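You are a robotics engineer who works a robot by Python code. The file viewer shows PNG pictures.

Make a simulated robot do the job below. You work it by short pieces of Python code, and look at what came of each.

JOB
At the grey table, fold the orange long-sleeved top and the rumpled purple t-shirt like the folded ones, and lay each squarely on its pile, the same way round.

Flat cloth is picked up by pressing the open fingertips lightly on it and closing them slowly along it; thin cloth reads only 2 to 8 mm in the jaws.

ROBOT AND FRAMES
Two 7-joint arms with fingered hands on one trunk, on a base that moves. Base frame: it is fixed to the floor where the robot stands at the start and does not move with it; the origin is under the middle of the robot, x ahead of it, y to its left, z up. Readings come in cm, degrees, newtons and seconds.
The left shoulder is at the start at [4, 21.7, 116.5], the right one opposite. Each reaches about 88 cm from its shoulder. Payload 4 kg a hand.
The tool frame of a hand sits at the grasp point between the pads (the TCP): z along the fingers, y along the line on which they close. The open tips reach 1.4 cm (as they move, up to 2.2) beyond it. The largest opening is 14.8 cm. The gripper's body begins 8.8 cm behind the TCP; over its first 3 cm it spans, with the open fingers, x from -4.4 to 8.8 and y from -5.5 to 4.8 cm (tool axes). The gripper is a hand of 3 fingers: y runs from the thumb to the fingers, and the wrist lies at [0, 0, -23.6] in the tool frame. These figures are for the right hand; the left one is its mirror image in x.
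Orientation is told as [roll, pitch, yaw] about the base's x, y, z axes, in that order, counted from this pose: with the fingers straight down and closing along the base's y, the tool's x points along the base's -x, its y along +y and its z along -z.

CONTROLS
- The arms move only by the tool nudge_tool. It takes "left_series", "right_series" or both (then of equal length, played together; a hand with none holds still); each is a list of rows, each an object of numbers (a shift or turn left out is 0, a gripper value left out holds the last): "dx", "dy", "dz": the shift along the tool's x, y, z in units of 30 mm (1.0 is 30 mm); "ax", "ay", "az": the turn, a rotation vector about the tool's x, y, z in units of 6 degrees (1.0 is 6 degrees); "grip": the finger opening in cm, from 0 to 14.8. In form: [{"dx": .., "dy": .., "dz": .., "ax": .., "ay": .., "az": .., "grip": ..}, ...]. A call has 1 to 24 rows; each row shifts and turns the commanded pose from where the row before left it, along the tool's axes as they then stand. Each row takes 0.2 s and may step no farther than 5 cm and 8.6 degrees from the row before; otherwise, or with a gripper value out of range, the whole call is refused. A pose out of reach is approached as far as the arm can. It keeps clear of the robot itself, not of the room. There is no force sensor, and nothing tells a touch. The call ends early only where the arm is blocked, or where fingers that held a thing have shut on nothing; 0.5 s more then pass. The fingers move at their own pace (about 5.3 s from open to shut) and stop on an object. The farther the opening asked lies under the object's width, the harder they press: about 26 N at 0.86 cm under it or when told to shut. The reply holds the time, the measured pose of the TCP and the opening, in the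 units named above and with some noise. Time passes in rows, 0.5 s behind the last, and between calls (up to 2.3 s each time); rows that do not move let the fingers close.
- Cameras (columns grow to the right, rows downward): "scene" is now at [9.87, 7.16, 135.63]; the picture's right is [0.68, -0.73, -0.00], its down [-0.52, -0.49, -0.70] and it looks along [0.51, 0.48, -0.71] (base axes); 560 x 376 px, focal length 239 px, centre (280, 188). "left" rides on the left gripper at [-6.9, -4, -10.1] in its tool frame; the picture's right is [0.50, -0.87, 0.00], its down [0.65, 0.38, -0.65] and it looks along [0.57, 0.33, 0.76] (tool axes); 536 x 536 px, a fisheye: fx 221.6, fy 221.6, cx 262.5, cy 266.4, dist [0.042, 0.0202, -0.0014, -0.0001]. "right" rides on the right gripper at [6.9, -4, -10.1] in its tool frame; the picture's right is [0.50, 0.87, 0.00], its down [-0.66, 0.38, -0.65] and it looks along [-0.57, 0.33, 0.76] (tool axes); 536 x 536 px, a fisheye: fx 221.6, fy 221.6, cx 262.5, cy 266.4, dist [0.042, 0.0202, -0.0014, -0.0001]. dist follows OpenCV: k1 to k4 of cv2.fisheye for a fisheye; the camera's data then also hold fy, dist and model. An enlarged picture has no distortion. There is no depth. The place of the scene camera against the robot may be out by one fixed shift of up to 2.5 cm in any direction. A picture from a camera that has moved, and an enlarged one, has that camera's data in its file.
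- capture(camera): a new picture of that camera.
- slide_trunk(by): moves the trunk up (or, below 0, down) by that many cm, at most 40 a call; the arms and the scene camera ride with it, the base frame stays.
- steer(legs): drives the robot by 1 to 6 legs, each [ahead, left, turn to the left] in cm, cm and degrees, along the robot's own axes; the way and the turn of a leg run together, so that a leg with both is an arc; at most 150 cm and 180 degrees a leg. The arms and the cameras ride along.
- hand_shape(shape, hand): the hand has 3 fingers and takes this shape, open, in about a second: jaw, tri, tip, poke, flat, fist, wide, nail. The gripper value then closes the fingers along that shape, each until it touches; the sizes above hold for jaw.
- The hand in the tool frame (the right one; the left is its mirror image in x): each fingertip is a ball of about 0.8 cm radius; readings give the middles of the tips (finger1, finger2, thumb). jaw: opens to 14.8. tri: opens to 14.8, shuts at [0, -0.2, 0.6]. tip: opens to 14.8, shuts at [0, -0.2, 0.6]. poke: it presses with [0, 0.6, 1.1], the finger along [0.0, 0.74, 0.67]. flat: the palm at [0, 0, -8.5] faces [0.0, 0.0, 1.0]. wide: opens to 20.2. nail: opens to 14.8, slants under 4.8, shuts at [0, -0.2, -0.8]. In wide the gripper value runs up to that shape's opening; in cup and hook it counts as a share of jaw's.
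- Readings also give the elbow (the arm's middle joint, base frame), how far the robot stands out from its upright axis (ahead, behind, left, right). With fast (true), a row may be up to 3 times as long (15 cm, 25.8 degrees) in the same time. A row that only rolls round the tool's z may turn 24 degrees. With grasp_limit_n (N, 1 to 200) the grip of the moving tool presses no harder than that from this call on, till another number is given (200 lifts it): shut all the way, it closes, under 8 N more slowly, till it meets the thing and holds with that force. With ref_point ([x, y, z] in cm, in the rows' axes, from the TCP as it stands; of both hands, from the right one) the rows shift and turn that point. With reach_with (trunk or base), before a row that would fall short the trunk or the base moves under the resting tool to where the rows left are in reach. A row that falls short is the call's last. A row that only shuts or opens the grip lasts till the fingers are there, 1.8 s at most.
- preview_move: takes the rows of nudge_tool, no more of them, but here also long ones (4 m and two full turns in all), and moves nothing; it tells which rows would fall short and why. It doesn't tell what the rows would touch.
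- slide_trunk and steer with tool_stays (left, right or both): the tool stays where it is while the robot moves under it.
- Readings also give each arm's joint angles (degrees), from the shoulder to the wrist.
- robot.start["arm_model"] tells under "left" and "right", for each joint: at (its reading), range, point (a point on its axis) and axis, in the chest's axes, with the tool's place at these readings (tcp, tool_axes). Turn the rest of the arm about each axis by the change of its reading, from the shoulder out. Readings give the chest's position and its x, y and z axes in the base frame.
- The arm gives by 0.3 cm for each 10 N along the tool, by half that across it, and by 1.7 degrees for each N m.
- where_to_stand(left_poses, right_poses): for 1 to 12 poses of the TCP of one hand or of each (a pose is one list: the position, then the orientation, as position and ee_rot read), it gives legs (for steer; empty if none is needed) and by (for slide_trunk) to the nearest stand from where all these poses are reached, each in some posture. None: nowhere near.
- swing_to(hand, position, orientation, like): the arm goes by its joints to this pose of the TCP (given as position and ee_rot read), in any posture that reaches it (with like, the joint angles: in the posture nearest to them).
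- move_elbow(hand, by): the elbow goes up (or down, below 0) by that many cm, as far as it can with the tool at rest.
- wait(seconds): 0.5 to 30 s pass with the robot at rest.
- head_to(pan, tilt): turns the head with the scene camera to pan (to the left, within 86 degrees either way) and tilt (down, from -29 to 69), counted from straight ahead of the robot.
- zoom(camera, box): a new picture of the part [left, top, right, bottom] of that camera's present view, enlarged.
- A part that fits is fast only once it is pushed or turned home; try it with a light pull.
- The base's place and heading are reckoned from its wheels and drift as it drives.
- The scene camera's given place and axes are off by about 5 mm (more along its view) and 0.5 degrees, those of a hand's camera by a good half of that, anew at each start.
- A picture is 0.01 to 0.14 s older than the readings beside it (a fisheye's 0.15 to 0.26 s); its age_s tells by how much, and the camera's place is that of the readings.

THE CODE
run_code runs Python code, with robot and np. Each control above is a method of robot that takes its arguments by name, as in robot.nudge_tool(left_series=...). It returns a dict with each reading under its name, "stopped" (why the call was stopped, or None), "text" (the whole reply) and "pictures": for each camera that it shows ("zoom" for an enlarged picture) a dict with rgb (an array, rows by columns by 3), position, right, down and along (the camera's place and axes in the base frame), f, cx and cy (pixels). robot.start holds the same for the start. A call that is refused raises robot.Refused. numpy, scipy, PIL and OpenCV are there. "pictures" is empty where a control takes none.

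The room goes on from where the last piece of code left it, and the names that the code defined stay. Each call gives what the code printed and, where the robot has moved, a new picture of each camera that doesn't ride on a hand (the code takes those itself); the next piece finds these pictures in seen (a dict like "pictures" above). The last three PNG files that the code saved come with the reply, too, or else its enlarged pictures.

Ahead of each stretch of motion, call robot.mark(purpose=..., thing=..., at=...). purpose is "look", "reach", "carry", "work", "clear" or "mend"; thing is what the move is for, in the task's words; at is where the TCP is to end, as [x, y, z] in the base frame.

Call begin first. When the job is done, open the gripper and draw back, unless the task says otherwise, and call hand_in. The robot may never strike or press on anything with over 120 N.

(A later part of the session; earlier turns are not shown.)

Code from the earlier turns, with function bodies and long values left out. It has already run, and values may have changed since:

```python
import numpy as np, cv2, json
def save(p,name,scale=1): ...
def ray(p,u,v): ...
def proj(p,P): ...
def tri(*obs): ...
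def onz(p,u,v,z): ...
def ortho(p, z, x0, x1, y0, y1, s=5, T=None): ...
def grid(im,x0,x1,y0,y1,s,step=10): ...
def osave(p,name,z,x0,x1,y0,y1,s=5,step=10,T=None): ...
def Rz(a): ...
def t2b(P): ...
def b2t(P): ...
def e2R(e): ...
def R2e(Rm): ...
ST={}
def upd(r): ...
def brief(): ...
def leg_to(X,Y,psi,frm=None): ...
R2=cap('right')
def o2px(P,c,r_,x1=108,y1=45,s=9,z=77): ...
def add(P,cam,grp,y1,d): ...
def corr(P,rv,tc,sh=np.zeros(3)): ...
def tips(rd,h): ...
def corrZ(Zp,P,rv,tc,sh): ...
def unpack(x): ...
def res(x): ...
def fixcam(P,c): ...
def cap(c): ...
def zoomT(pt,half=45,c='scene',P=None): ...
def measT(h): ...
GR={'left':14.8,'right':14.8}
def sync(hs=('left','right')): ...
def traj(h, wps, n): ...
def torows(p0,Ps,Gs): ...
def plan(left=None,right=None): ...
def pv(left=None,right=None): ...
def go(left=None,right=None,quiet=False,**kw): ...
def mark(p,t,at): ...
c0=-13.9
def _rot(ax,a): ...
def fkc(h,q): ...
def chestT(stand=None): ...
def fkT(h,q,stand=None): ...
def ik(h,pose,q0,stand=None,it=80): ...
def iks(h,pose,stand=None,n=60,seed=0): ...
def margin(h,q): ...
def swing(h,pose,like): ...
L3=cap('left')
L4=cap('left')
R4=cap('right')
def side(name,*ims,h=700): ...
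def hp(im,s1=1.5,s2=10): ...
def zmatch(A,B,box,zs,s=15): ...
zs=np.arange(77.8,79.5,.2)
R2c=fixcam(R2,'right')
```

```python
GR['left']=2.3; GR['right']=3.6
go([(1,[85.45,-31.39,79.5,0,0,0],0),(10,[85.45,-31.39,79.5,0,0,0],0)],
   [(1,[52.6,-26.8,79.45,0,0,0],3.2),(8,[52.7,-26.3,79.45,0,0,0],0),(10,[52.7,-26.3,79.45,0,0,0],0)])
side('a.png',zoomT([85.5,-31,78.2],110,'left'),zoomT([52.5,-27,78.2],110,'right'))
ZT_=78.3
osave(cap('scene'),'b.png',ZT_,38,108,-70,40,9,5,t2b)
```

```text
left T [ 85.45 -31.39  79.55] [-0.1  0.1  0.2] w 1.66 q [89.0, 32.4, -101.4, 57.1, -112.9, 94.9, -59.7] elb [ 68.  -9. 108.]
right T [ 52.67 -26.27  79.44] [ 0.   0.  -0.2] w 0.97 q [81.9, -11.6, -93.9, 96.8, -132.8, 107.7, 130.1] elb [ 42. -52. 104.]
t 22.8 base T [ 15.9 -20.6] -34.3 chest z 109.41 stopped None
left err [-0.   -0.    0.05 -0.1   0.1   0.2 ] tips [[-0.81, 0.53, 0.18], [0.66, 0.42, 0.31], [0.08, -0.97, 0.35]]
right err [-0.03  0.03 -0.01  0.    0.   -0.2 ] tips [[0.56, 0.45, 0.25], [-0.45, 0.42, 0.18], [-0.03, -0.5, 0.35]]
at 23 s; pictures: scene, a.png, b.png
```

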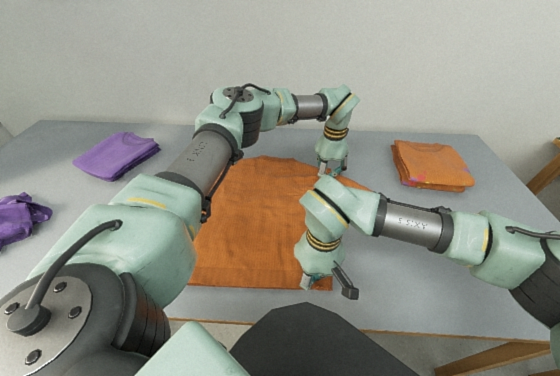

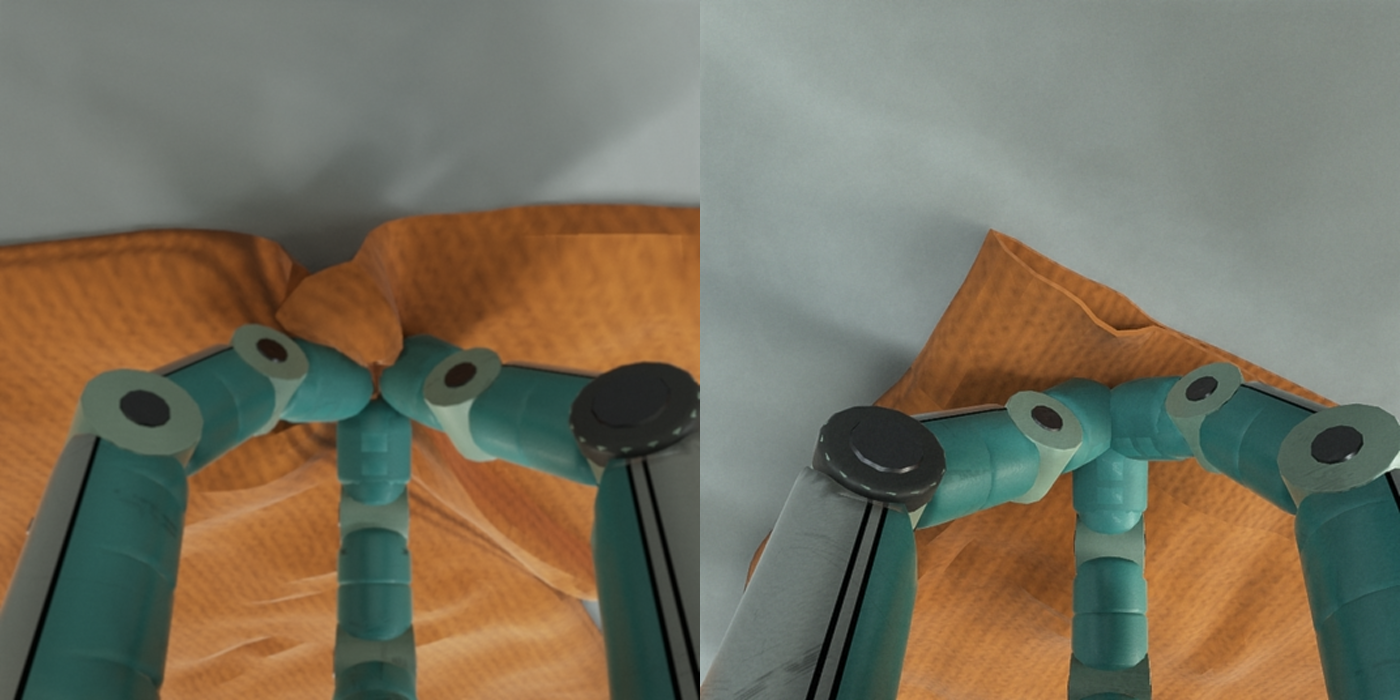

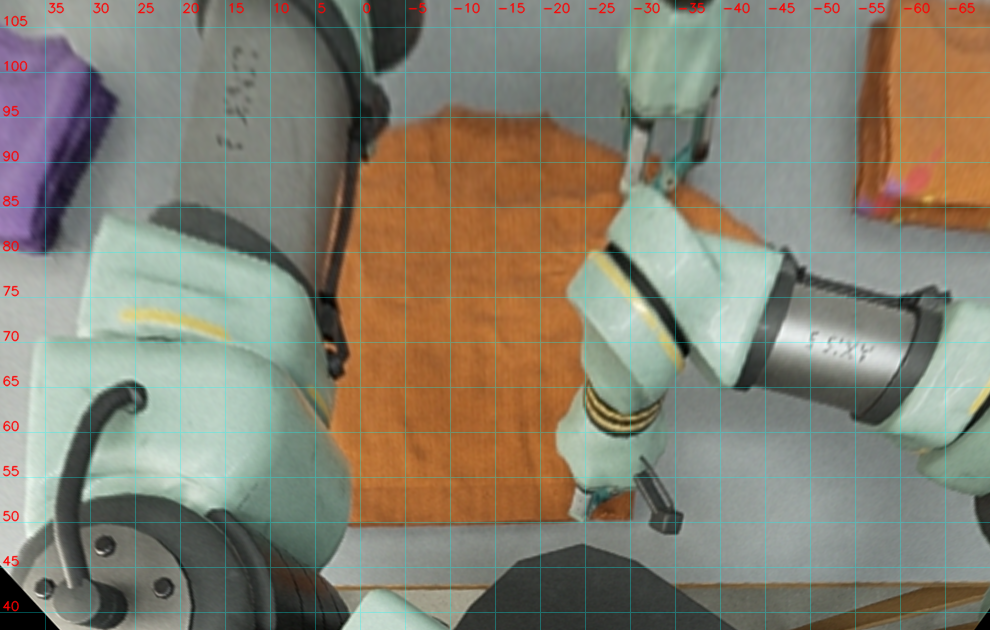

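```python
mark('work','orange top, fold right side in',[85.5,-17,81])
go([(5,[85.45,-30,83.5,0,0,0])],[(5,[52.7,-25.3,82.5,0,0,0])])
side('a.png',zoomT([85.5,-30,81],130,'left'),zoomT([52.5,-26,80],130,'right'))
side('b.png',zoomT([52.5,-27,79],45),zoomT([85.5,-30,81],45),h=500)
```

```text
STOPPED stopped in row 5 (right hand): the held thing left the tool; the commanded pose is now the measured one
time_s: 24.2
left_position: [90.22, 8.14, 83.45]
left_ee_rot: [-0.2, 0.1, 24.7]
left_width: 1.66
left_shape: jaw
left_fingertips: [[-0.81, 0.53, 0.18], [0.66, 0.42, 0.31], [0.08, -0.97, 0.35]]
left_joint angles: [93.5, 35.2, -102.3, 60.9, -112.7, 98.6, -60.6]
left_elbow: [65.3, 21.4, 110.8]
right_position: [58.46, -1.13, 82.47]
right_ee_rot: [0.0, 0.1, 24.3]
right_width: 0.0
right_shape: jaw
right_fingertips: [[0.71, 0.44, 0.68], [-0.67, 0.42, 0.68], [0.05, -0.76, 0.78]]
right_joint angles: [85.0, -13.1, -91.3, 96.7, -130.6, 110.0, 130.0]
right_elbow: [59.8, -29.1, 106.4]
left joints allow a t
left T [ 85.47 -30.01  83.45] [-0.2  0.1  0.2] w 1.66 q [93.5, 35.2, -102.3, 60.9, -112.7, 98.6, -60.6] elb [ 68.  -8. 111.]
right T [ 52.73 -25.27  82.47] [ 0.   0.1 -0.2] w 0.0 q [85.0, -13.1, -91.3, 96.7, -130.6, 110.0, 130.0] elb [ 42. -51. 106.]
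t 24.2 base T [ 15.9 -20.6] -34.3 chest z 109.41 stopped stopped in row 5 (right hand): the held thing left the tool; the commanded pose is now the measured one
left err [0. 0. 0. 0. 0. 0.] tips [[-0.81, 0.53, 0.18], [0.66, 0.42, 0.31], [0.08, -0.97, 0.35]]
right err [0. 0. 0. 0. 0. 0.] tips [[0.71, 0.44, 0.68], [-0.67, 0.42, 0.68], [0.05, -0.76, 0.78]]
at 24 s; pictures: scene, a.png, b.png
```

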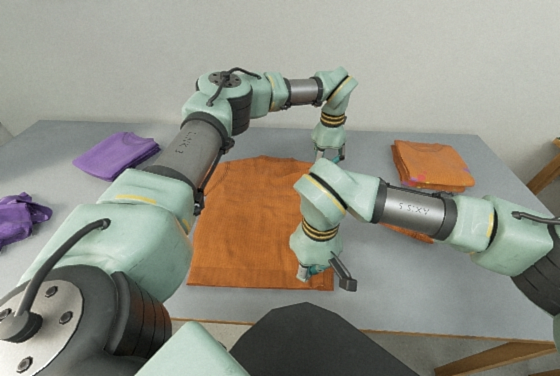

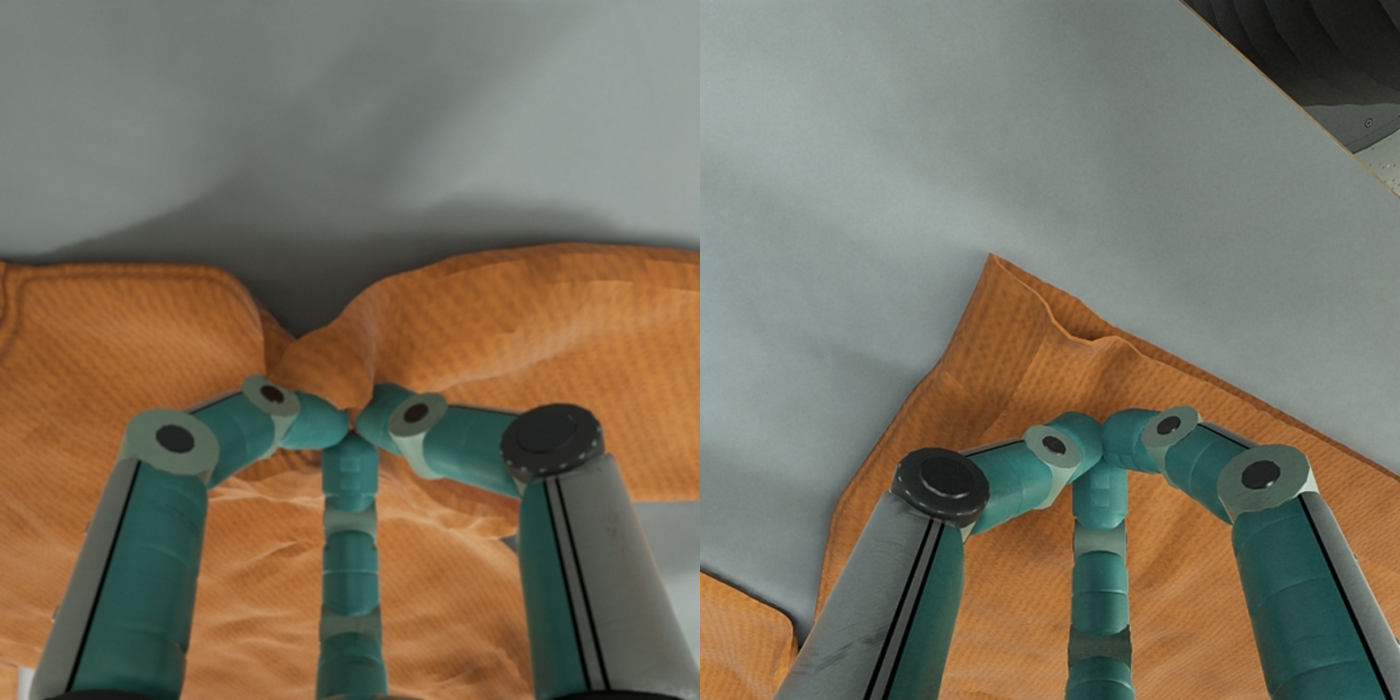

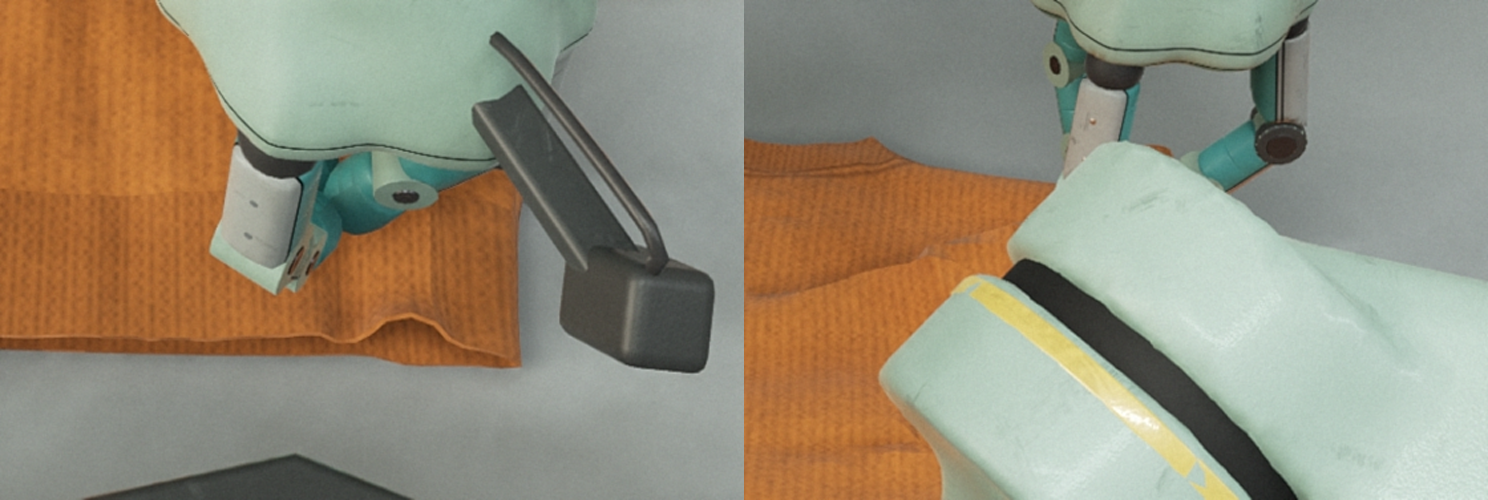

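```python
def og(P,z,x0,x1,y0,y1,s,step): return grid(ortho(P,z,x0,x1,y0,y1,s,t2b),x0,x1,y0,y1,s,step)
side('a.png',og(cap('right'),78.3,44,68,-38,-14,28,2),og(cap('scene'),78.3,44,100,-50,6,12,5),h=672)
side('b.png',zoomT([55,62,81],45),h=750)
for y_ in (0,-45,-60):
    print(y_,ik('right',[53.5,-26,79.5,0,0,y_],ST['right_joint angles']))
```

```text
0 (array([  81.93723315,  -12.70528414,  -94.03106885,   93.38551755,
       -132.12819289,  107.03097337,  127.97351635]), True)
-45 (array([  76.90718701,  -12.56771759,  -89.10925606,   93.39040379,
       -141.26121355,  115.91132733,  167.28861355]), True)
-60 (array([  69.00906027,  -13.21162124,  -81.38103368,   93.38654673,
       -157.88892987,  130.93953582,  170.45049484]), True)
at 24 s; pictures: a.png, b.png
```

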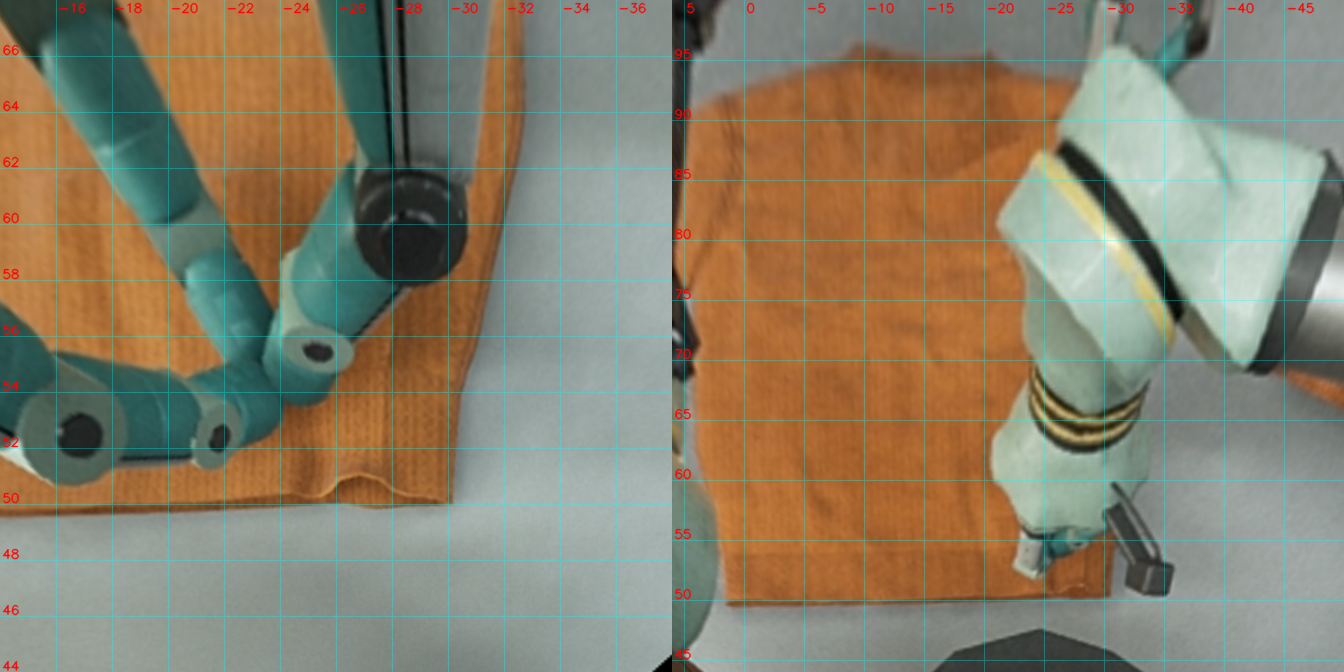

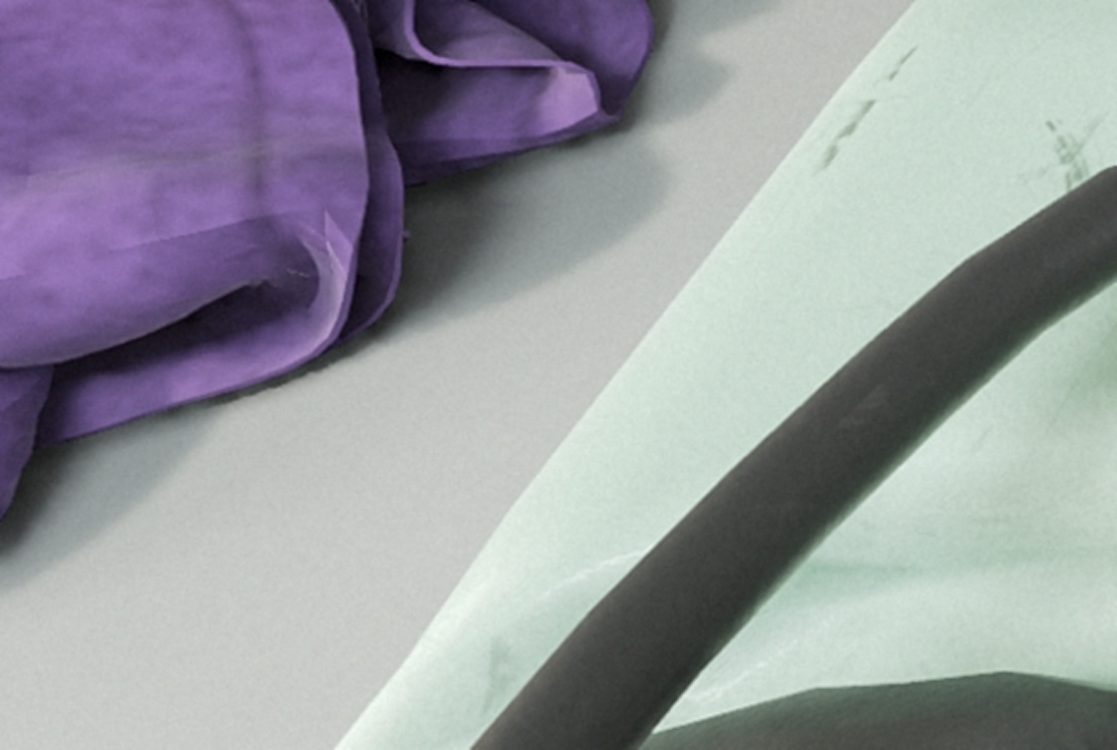

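```python
GR['right']=0
mark('mend','orange top, right hem corner',[54.4,-27.7,79.4])
go(right=[(1,[52.8,-25.4,82.6,0,0,3],6.2),(10,[54.4,-27.7,81.5,0,0,55],6.2),(14,[54.4,-27.7,79.4,0,0,55],6.2)])
A=zoomT([54,-27.5,78.3],110,'right')
go(right=[(1,[54.4,-27.7,79.45,0,0,55],0),(13,[54.4,-27.4,79.45,0,0,55],0)])
side('a.png',A,zoomT([54,-27.5,78.3],110,'right'))
side('b.png',zoomT([54,-27,79],45),h=500)
```

```text
left T [ 85.45 -29.98  83.5 ] [-0.1  0.   0.2] w 1.66 q [93.5, 35.2, -102.4, 60.9, -112.7, 98.6, -60.7] elb [ 68.  -8. 111.]
right T [ 54.39 -27.67  79.66] [ 0.  -0.1 54.9] w 6.16 q [88.4, -11.4, -99.6, 93.5, -121.8, 96.7, 76.5] elb [ 42. -52. 108.]
t 27.4 base T [ 15.9 -20.6] -34.3 chest z 109.42 stopped None
right err [-0.01  0.03  0.26  0.   -0.1  -0.1 ] tips [[3.35, 1.99, 0.62], [-3.38, 1.79, 0.6], [0.03, -3.98, 0.64]]
left T [ 85.46 -29.99  83.46] [-0.1  0.1  0.2] w 1.66 q [93.5, 35.2, -102.4, 60.9, -112.7, 98.7, -60.6] elb [ 68.  -8. 111.]
right T [ 54.55 -27.47  79.6 ] [-0.2 -0.2 54.9] w 0.76 q [88.4, -11.7, -99.7, 93.3, -122.0, 96.7, 76.7] elb [ 42. -52. 108.]
t 33.0 base T [ 15.9 -20.6] -34.3 chest z 109.41 stopped None
right err [ 0.15 -0.07  0.15 -0.2  -0.2  -0.1 ] tips [[0.82, 0.48, 0.51], [-0.81, 0.41, 0.5], [0.01, -1.08, 0.67]]
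at 33 s; pictures: scene, a.png, b.png
```

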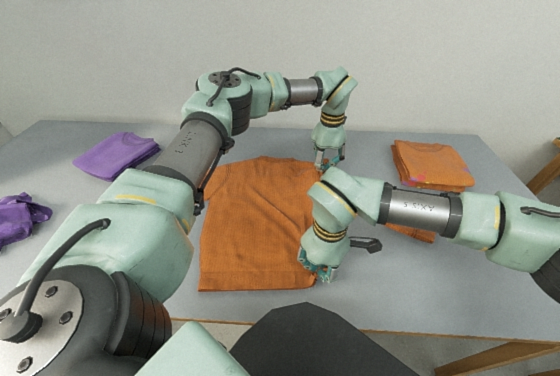

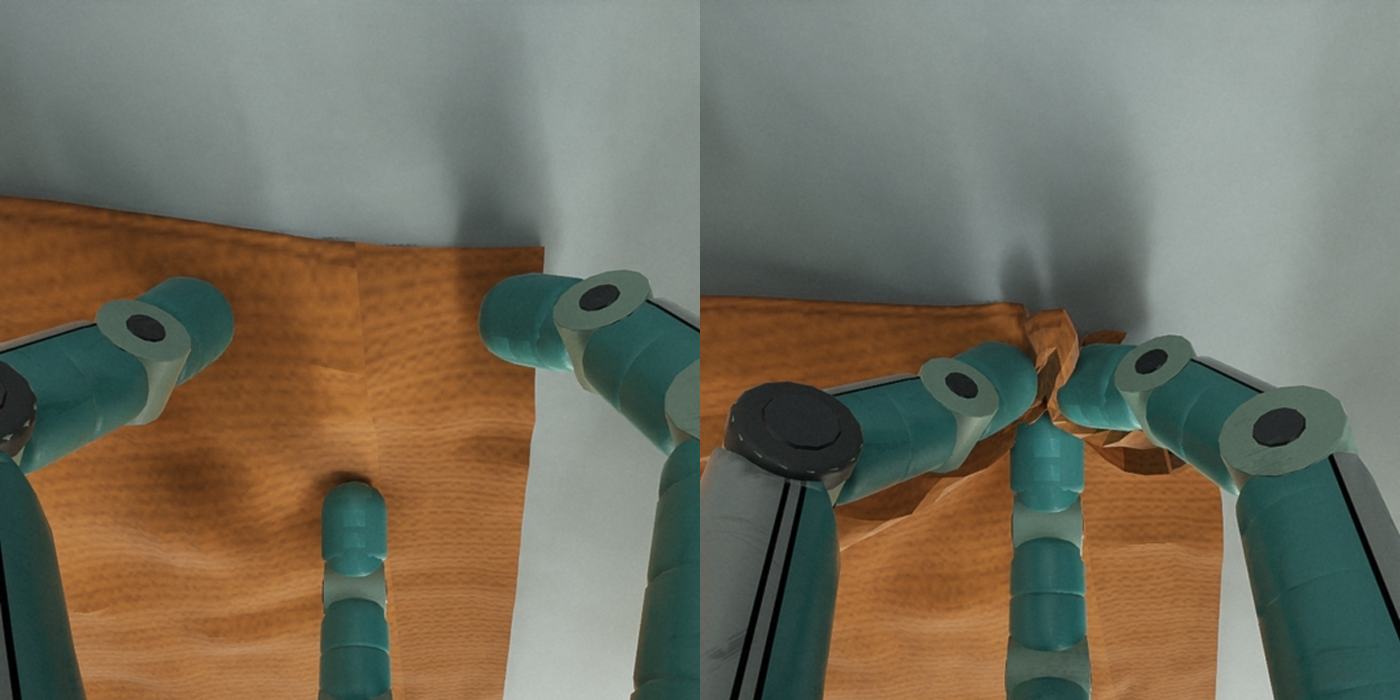

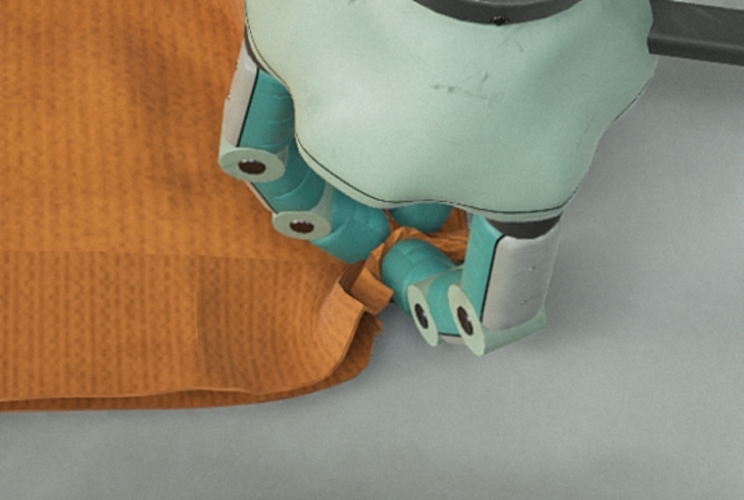

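```python
osave(cap('scene'),'a.png',78.3,38,108,-65,35,10,5,t2b)
side('b.png',cap('left'),cap('right'))
```

```text
at 33 s; pictures: a.png, b.png
```

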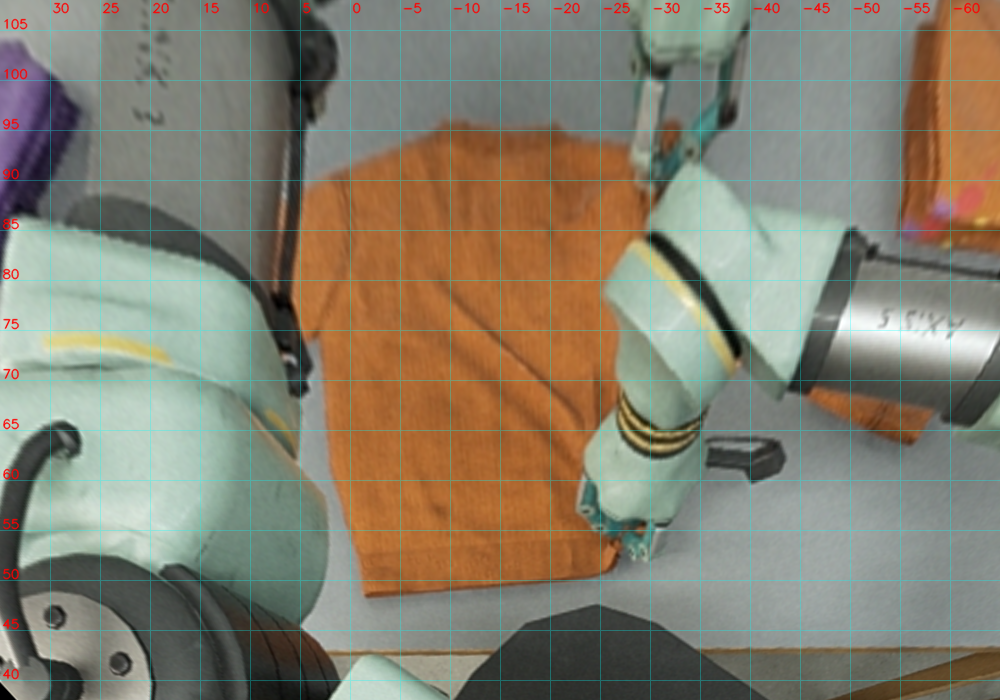

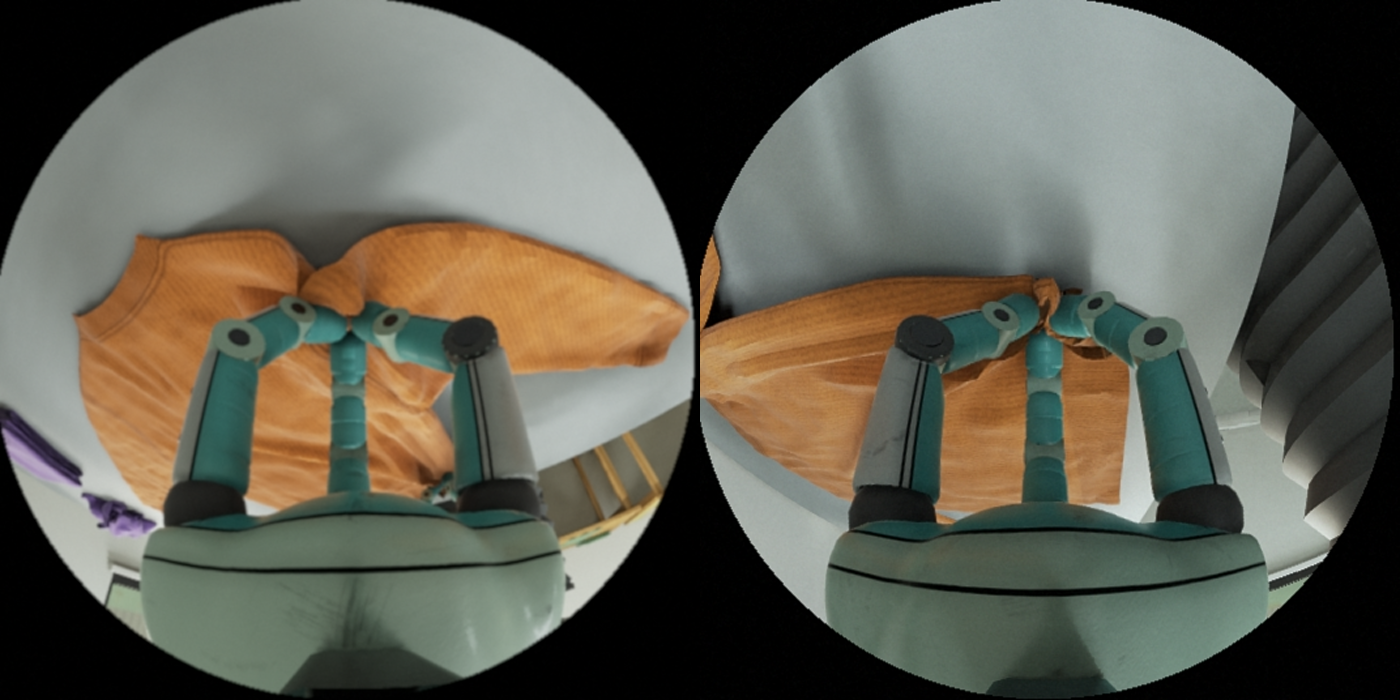

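```python
mark('work','orange top, fold right side in',[85.2,-19.5,82])
Lw=[(4,[85.5,-28,86,0,0,0]),(8,[85.4,-23.5,86.3,0,0,0]),(13,[85.2,-19.5,82.3,0,0,0])]
Rw=[(4,[54.4,-26.8,83.3,0,0,55]),(8,[54.2,-24,84.3,0,0,55]),(13,[54,-20.7,81.8,0,0,55])]
pv(Lw,Rw); go(Lw,Rw)
osave(cap('scene'),'a.png',78.6,38,108,-65,35,10,5,t2b)
side('b.png',cap('left'),cap('right'))
```

```text
left max step 1.5 max turn 0.1
right max step 1.3 max turn 0.0
every row is in reach
left fingertips at the last pose, as now bent (base frame): [[86.1, 18.4, 82.1], [84.8, 17.7, 82.1], [86.0, 16.7, 82.0]]
right fingertips at the last pose, as now bent (base frame): [[57.1, 2.8, 81.3], [57.5, 4.4, 81.3], [58.9, 3.3, 81.2]]
left T [ 85.19 -19.5   82.34] [-0.1  0.1  0.2] w 1.66 q [94.2, 50.8, -103.7, 75.2, -114.0, 96.3, -60.8] elb [ 68.   2. 111.]
right T [ 54.06 -20.7   81.83] [ 0.  -0.1 54.9] w 0.76 q [90.4, -20.9, -97.5, 88.8, -120.2, 98.9, 80.0] elb [ 44. -47. 109.]
t 36.1 base T [ 15.9 -20.6] -34.3 chest z 109.41 stopped None
left err [-0.01 -0.    0.04 -0.1   0.1   0.2 ] tips [[-0.81, 0.53, 0.18], [0.66, 0.42, 0.31], [0.08, -0.97, 0.35]]
right err [ 0.06 -0.    0.03  0.   -0.1  -0.1 ] tips [[0.82, 0.48, 0.51], [-0.81, 0.41, 0.5], [0.01, -1.08, 0.67]]
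at 36 s; pictures: scene, a.png, b.png
```

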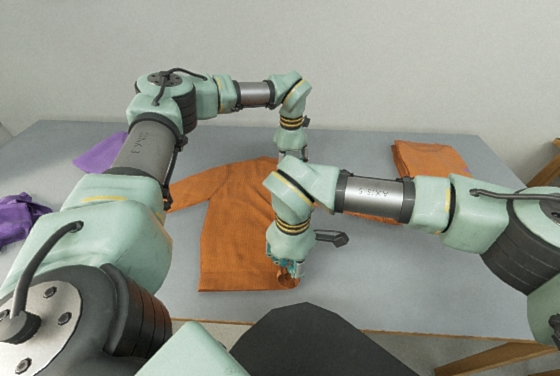

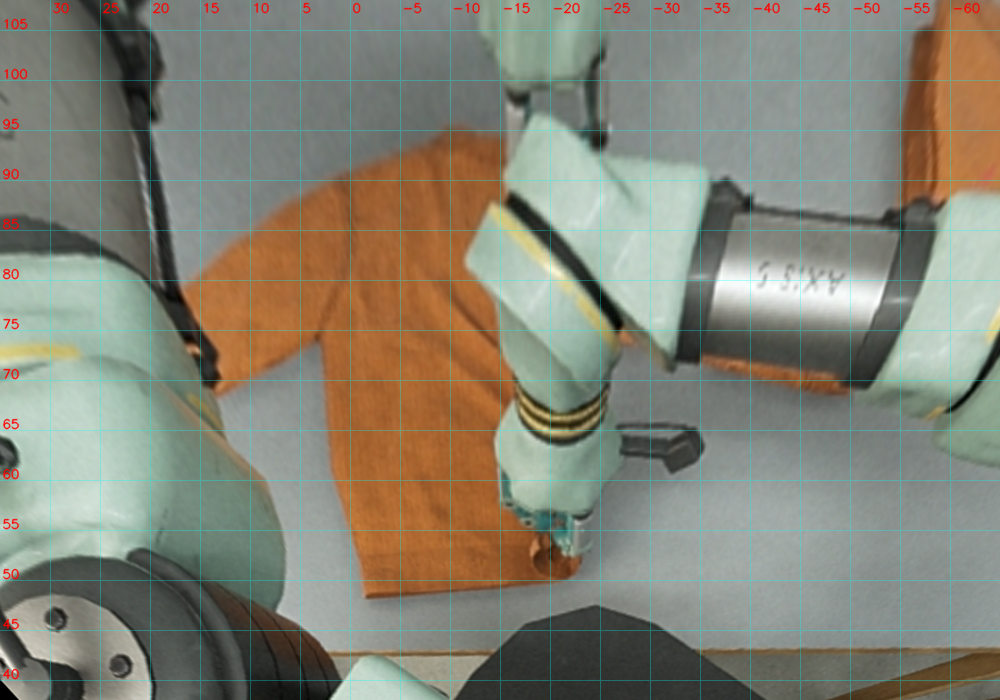

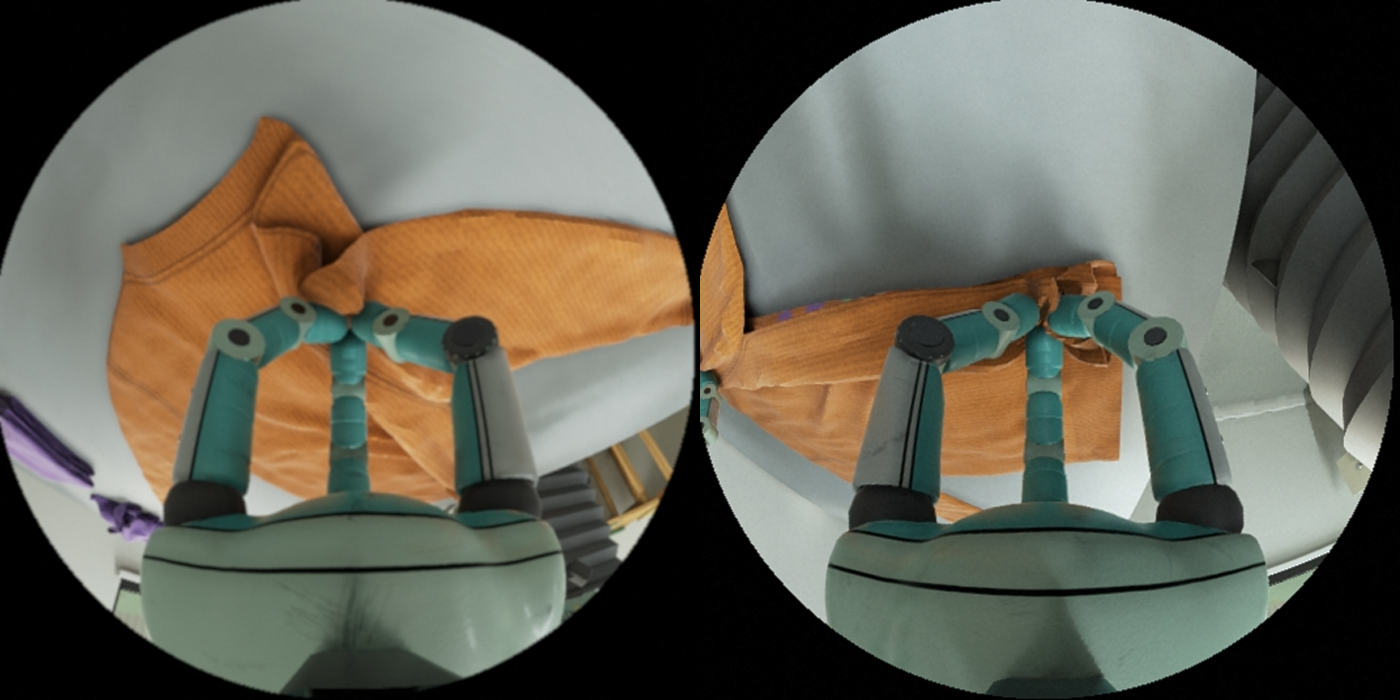

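```python
Lp,Rp=cap('left'),cap('right')
side('a.png',og(Lp,79,44,100,-40,0,14,5),og(Rp,79,44,100,-40,0,14,5),h=784)
side('b.png',zoomT([86,-21,80],130,'left'),zoomT([58,-22,80],130,'right'))
side('c.png',zoomT([53,-21,80],45),h=500)
```

```text
at 36 s; pictures: a.png, b.png, c.png
```

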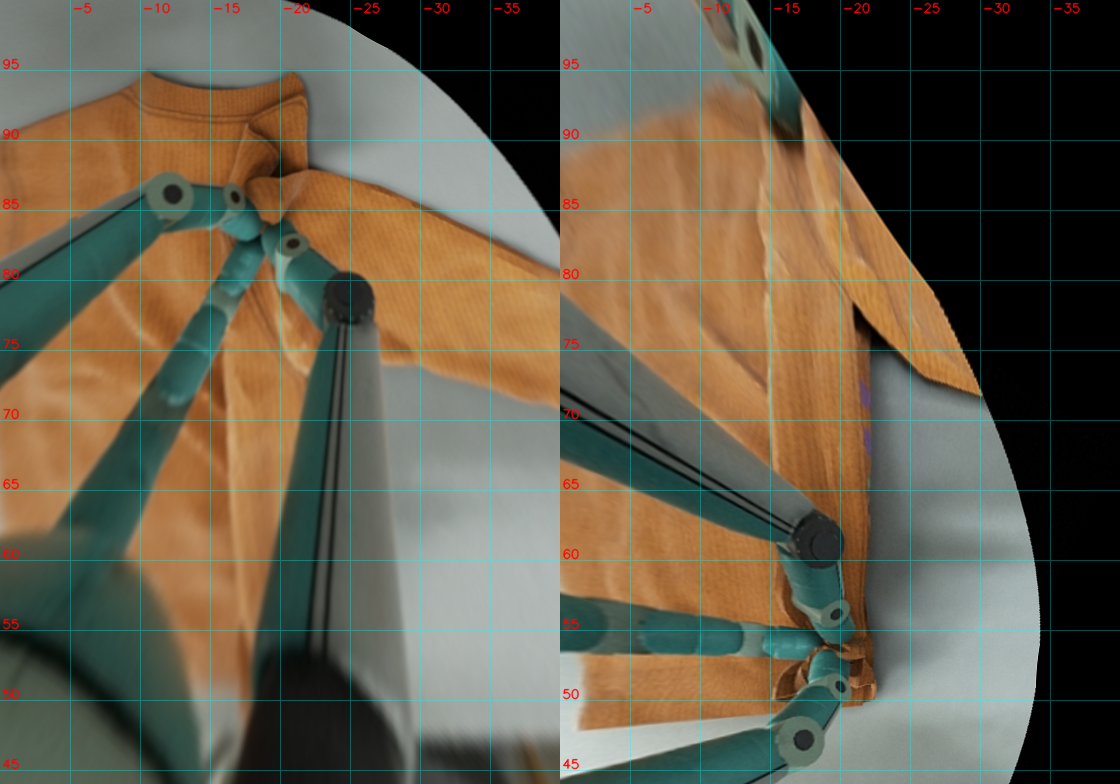

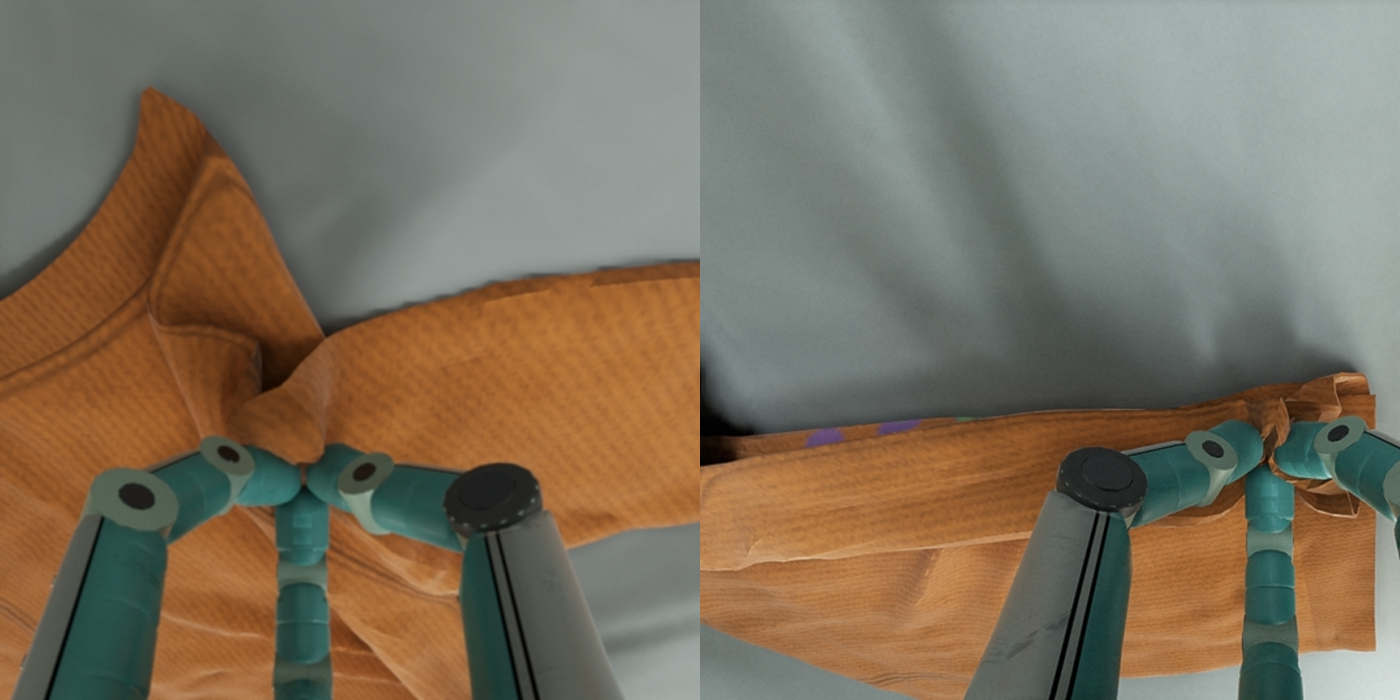

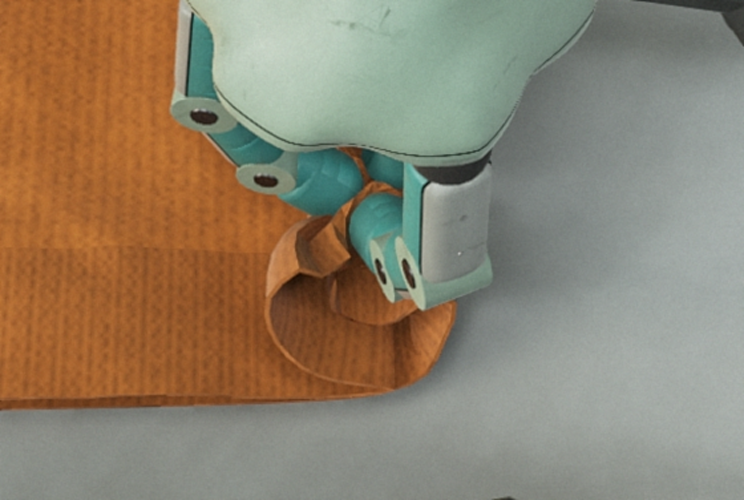

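```python
mark('mend','orange top, lay right side flat again',[85.5,-33.5,80])
GR['left']=0.5; GR['right']=0.3
Lw=[(4,[85.4,-24,85.5,0,0,0]),(8,[85.5,-29.5,83.5,0,0,0]),(12,[85.5,-32.3,79.9,0,0,0])]
Rw=[(4,[54.2,-24,83.8,0,0,55]),(8,[54.3,-27,82.3,0,0,55]),(12,[54.0,-28.0,79.75,0,0,55])]
go(Lw,Rw,quiet=True)
Lw=[(1,[85.5,-32.3,79.7,0,0,0],6.2),(11,[85.5,-33.7,79.65,0,0,0],6.2),(15,[84,-35.5,84,0,0,0],6.2)]
Rw=[(1,[54.0,-28.0,79.6,0,0,55],6.2),(11,[54.0,-30.5,79.55,0,0,55],6.2),(15,[54,-32,84,0,0,45],6.2)]
go(Lw,Rw)
Lp,Rp=cap('left'),cap('right')
side('a.png',og(Lp,78.5,44,100,-60,-10,14,5),og(Rp,78.5,44,100,-45,0,14,5),h=784)
osave(cap('scene'),'b.png',78.5,38,108,-65,35,10,5,t2b)
```

```text
left T [ 84.03 -35.5   84.  ] [-0.  -0.2  0.1] w 6.3 q [93.7, 27.6, -102.6, 55.7, -112.0, 99.3, -58.7] elb [ 68. -12. 111.]
right T [ 54.01 -32.04  84.01] [ 0.2  0.  45.2] w 6.2 q [92.4, -4.6, -95.5, 98.3, -119.9, 101.0, 81.7] elb [ 40. -56. 111.]
t 42.4 base T [ 15.9 -20.6] -34.3 chest z 109.4 stopped None
left err [ 0.03 -0.    0.   -0.   -0.2   0.1 ] tips [[-3.34, 2.03, 0.53], [3.29, 1.86, 0.61], [-0.06, -3.95, 0.6]]
right err [ 0.01 -0.04  0.01  0.2   0.    0.2 ] tips [[3.39, 1.87, 0.61], [-3.35, 1.92, 0.57], [0.02, -3.84, 0.6]]
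at 42 s; pictures: scene, a.png, b.png
```

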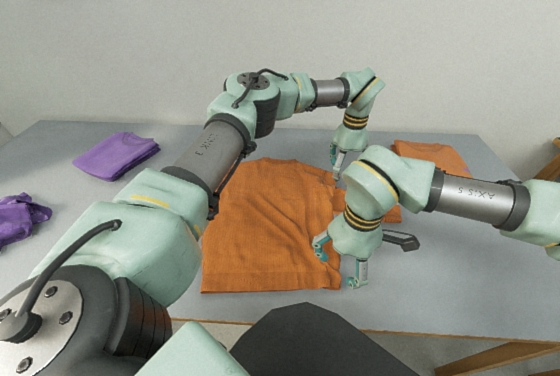

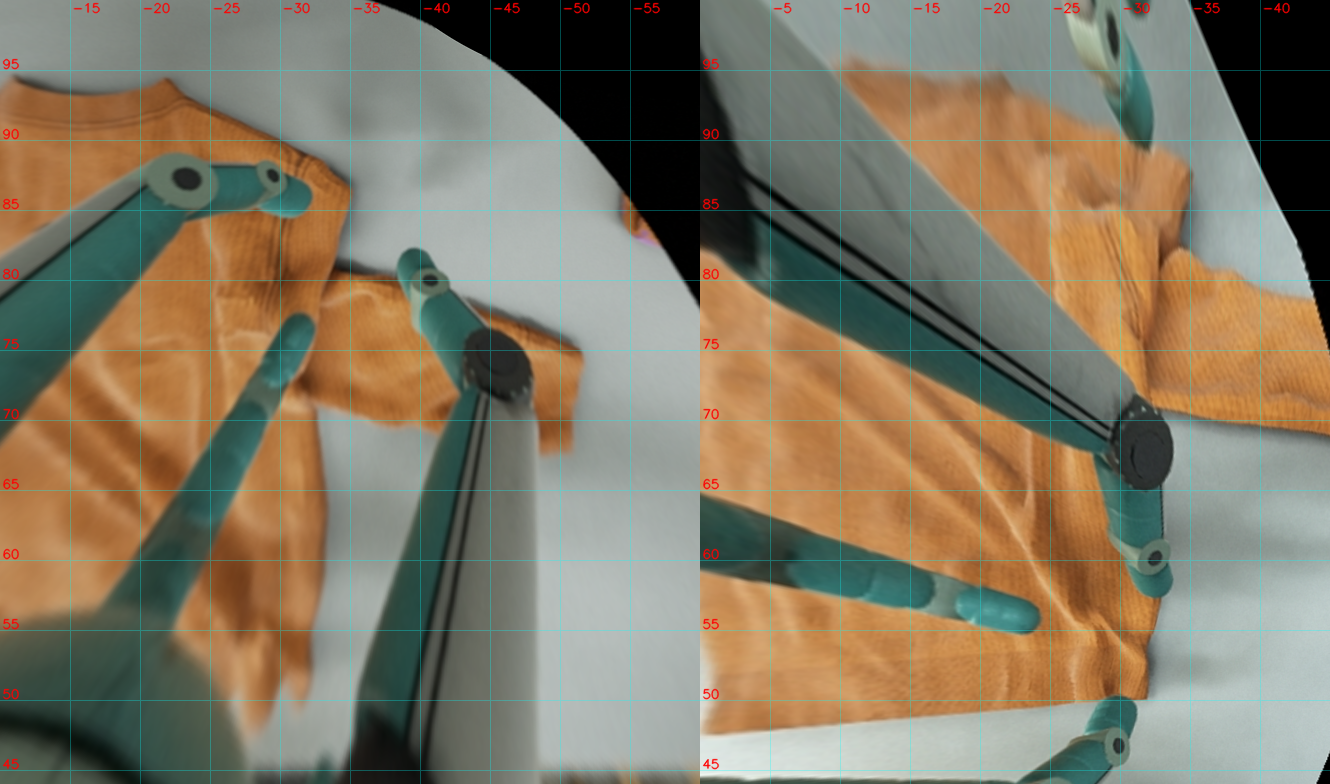

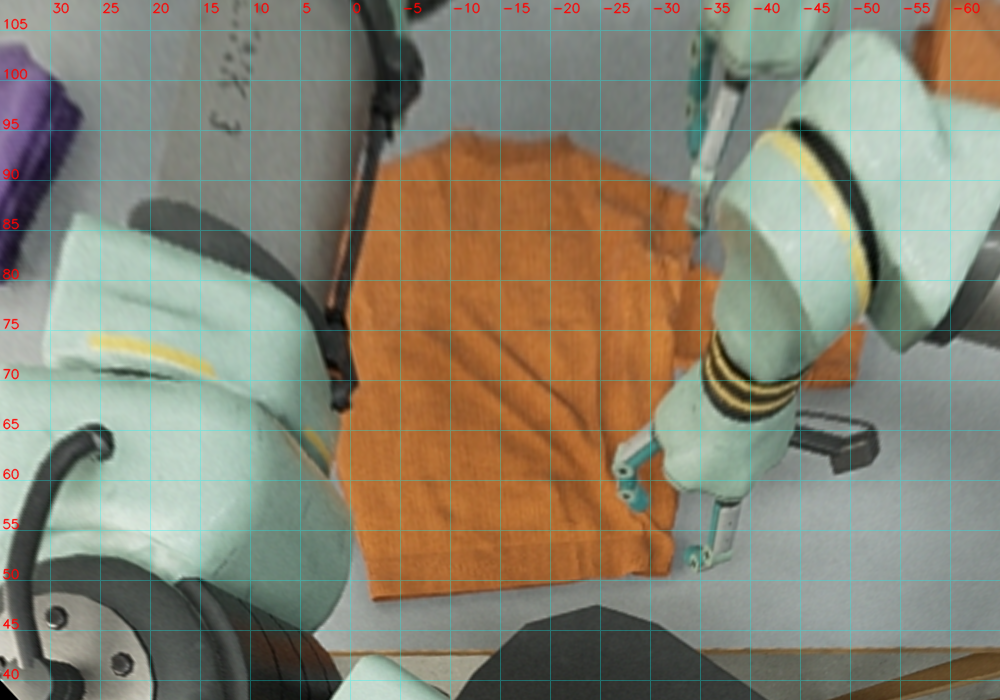

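```python
Za=zoomT([72,-46,78.5],90,'left')
side('a.png',Za,cap('right'))
side('b.png',og(Za,78.5,62,86,-56,-30,25,2),og(cap('right'),78.5,62,86,-56,-30,25,2),h=600)
```

```text
at 42 s; pictures: a.png, b.png
```

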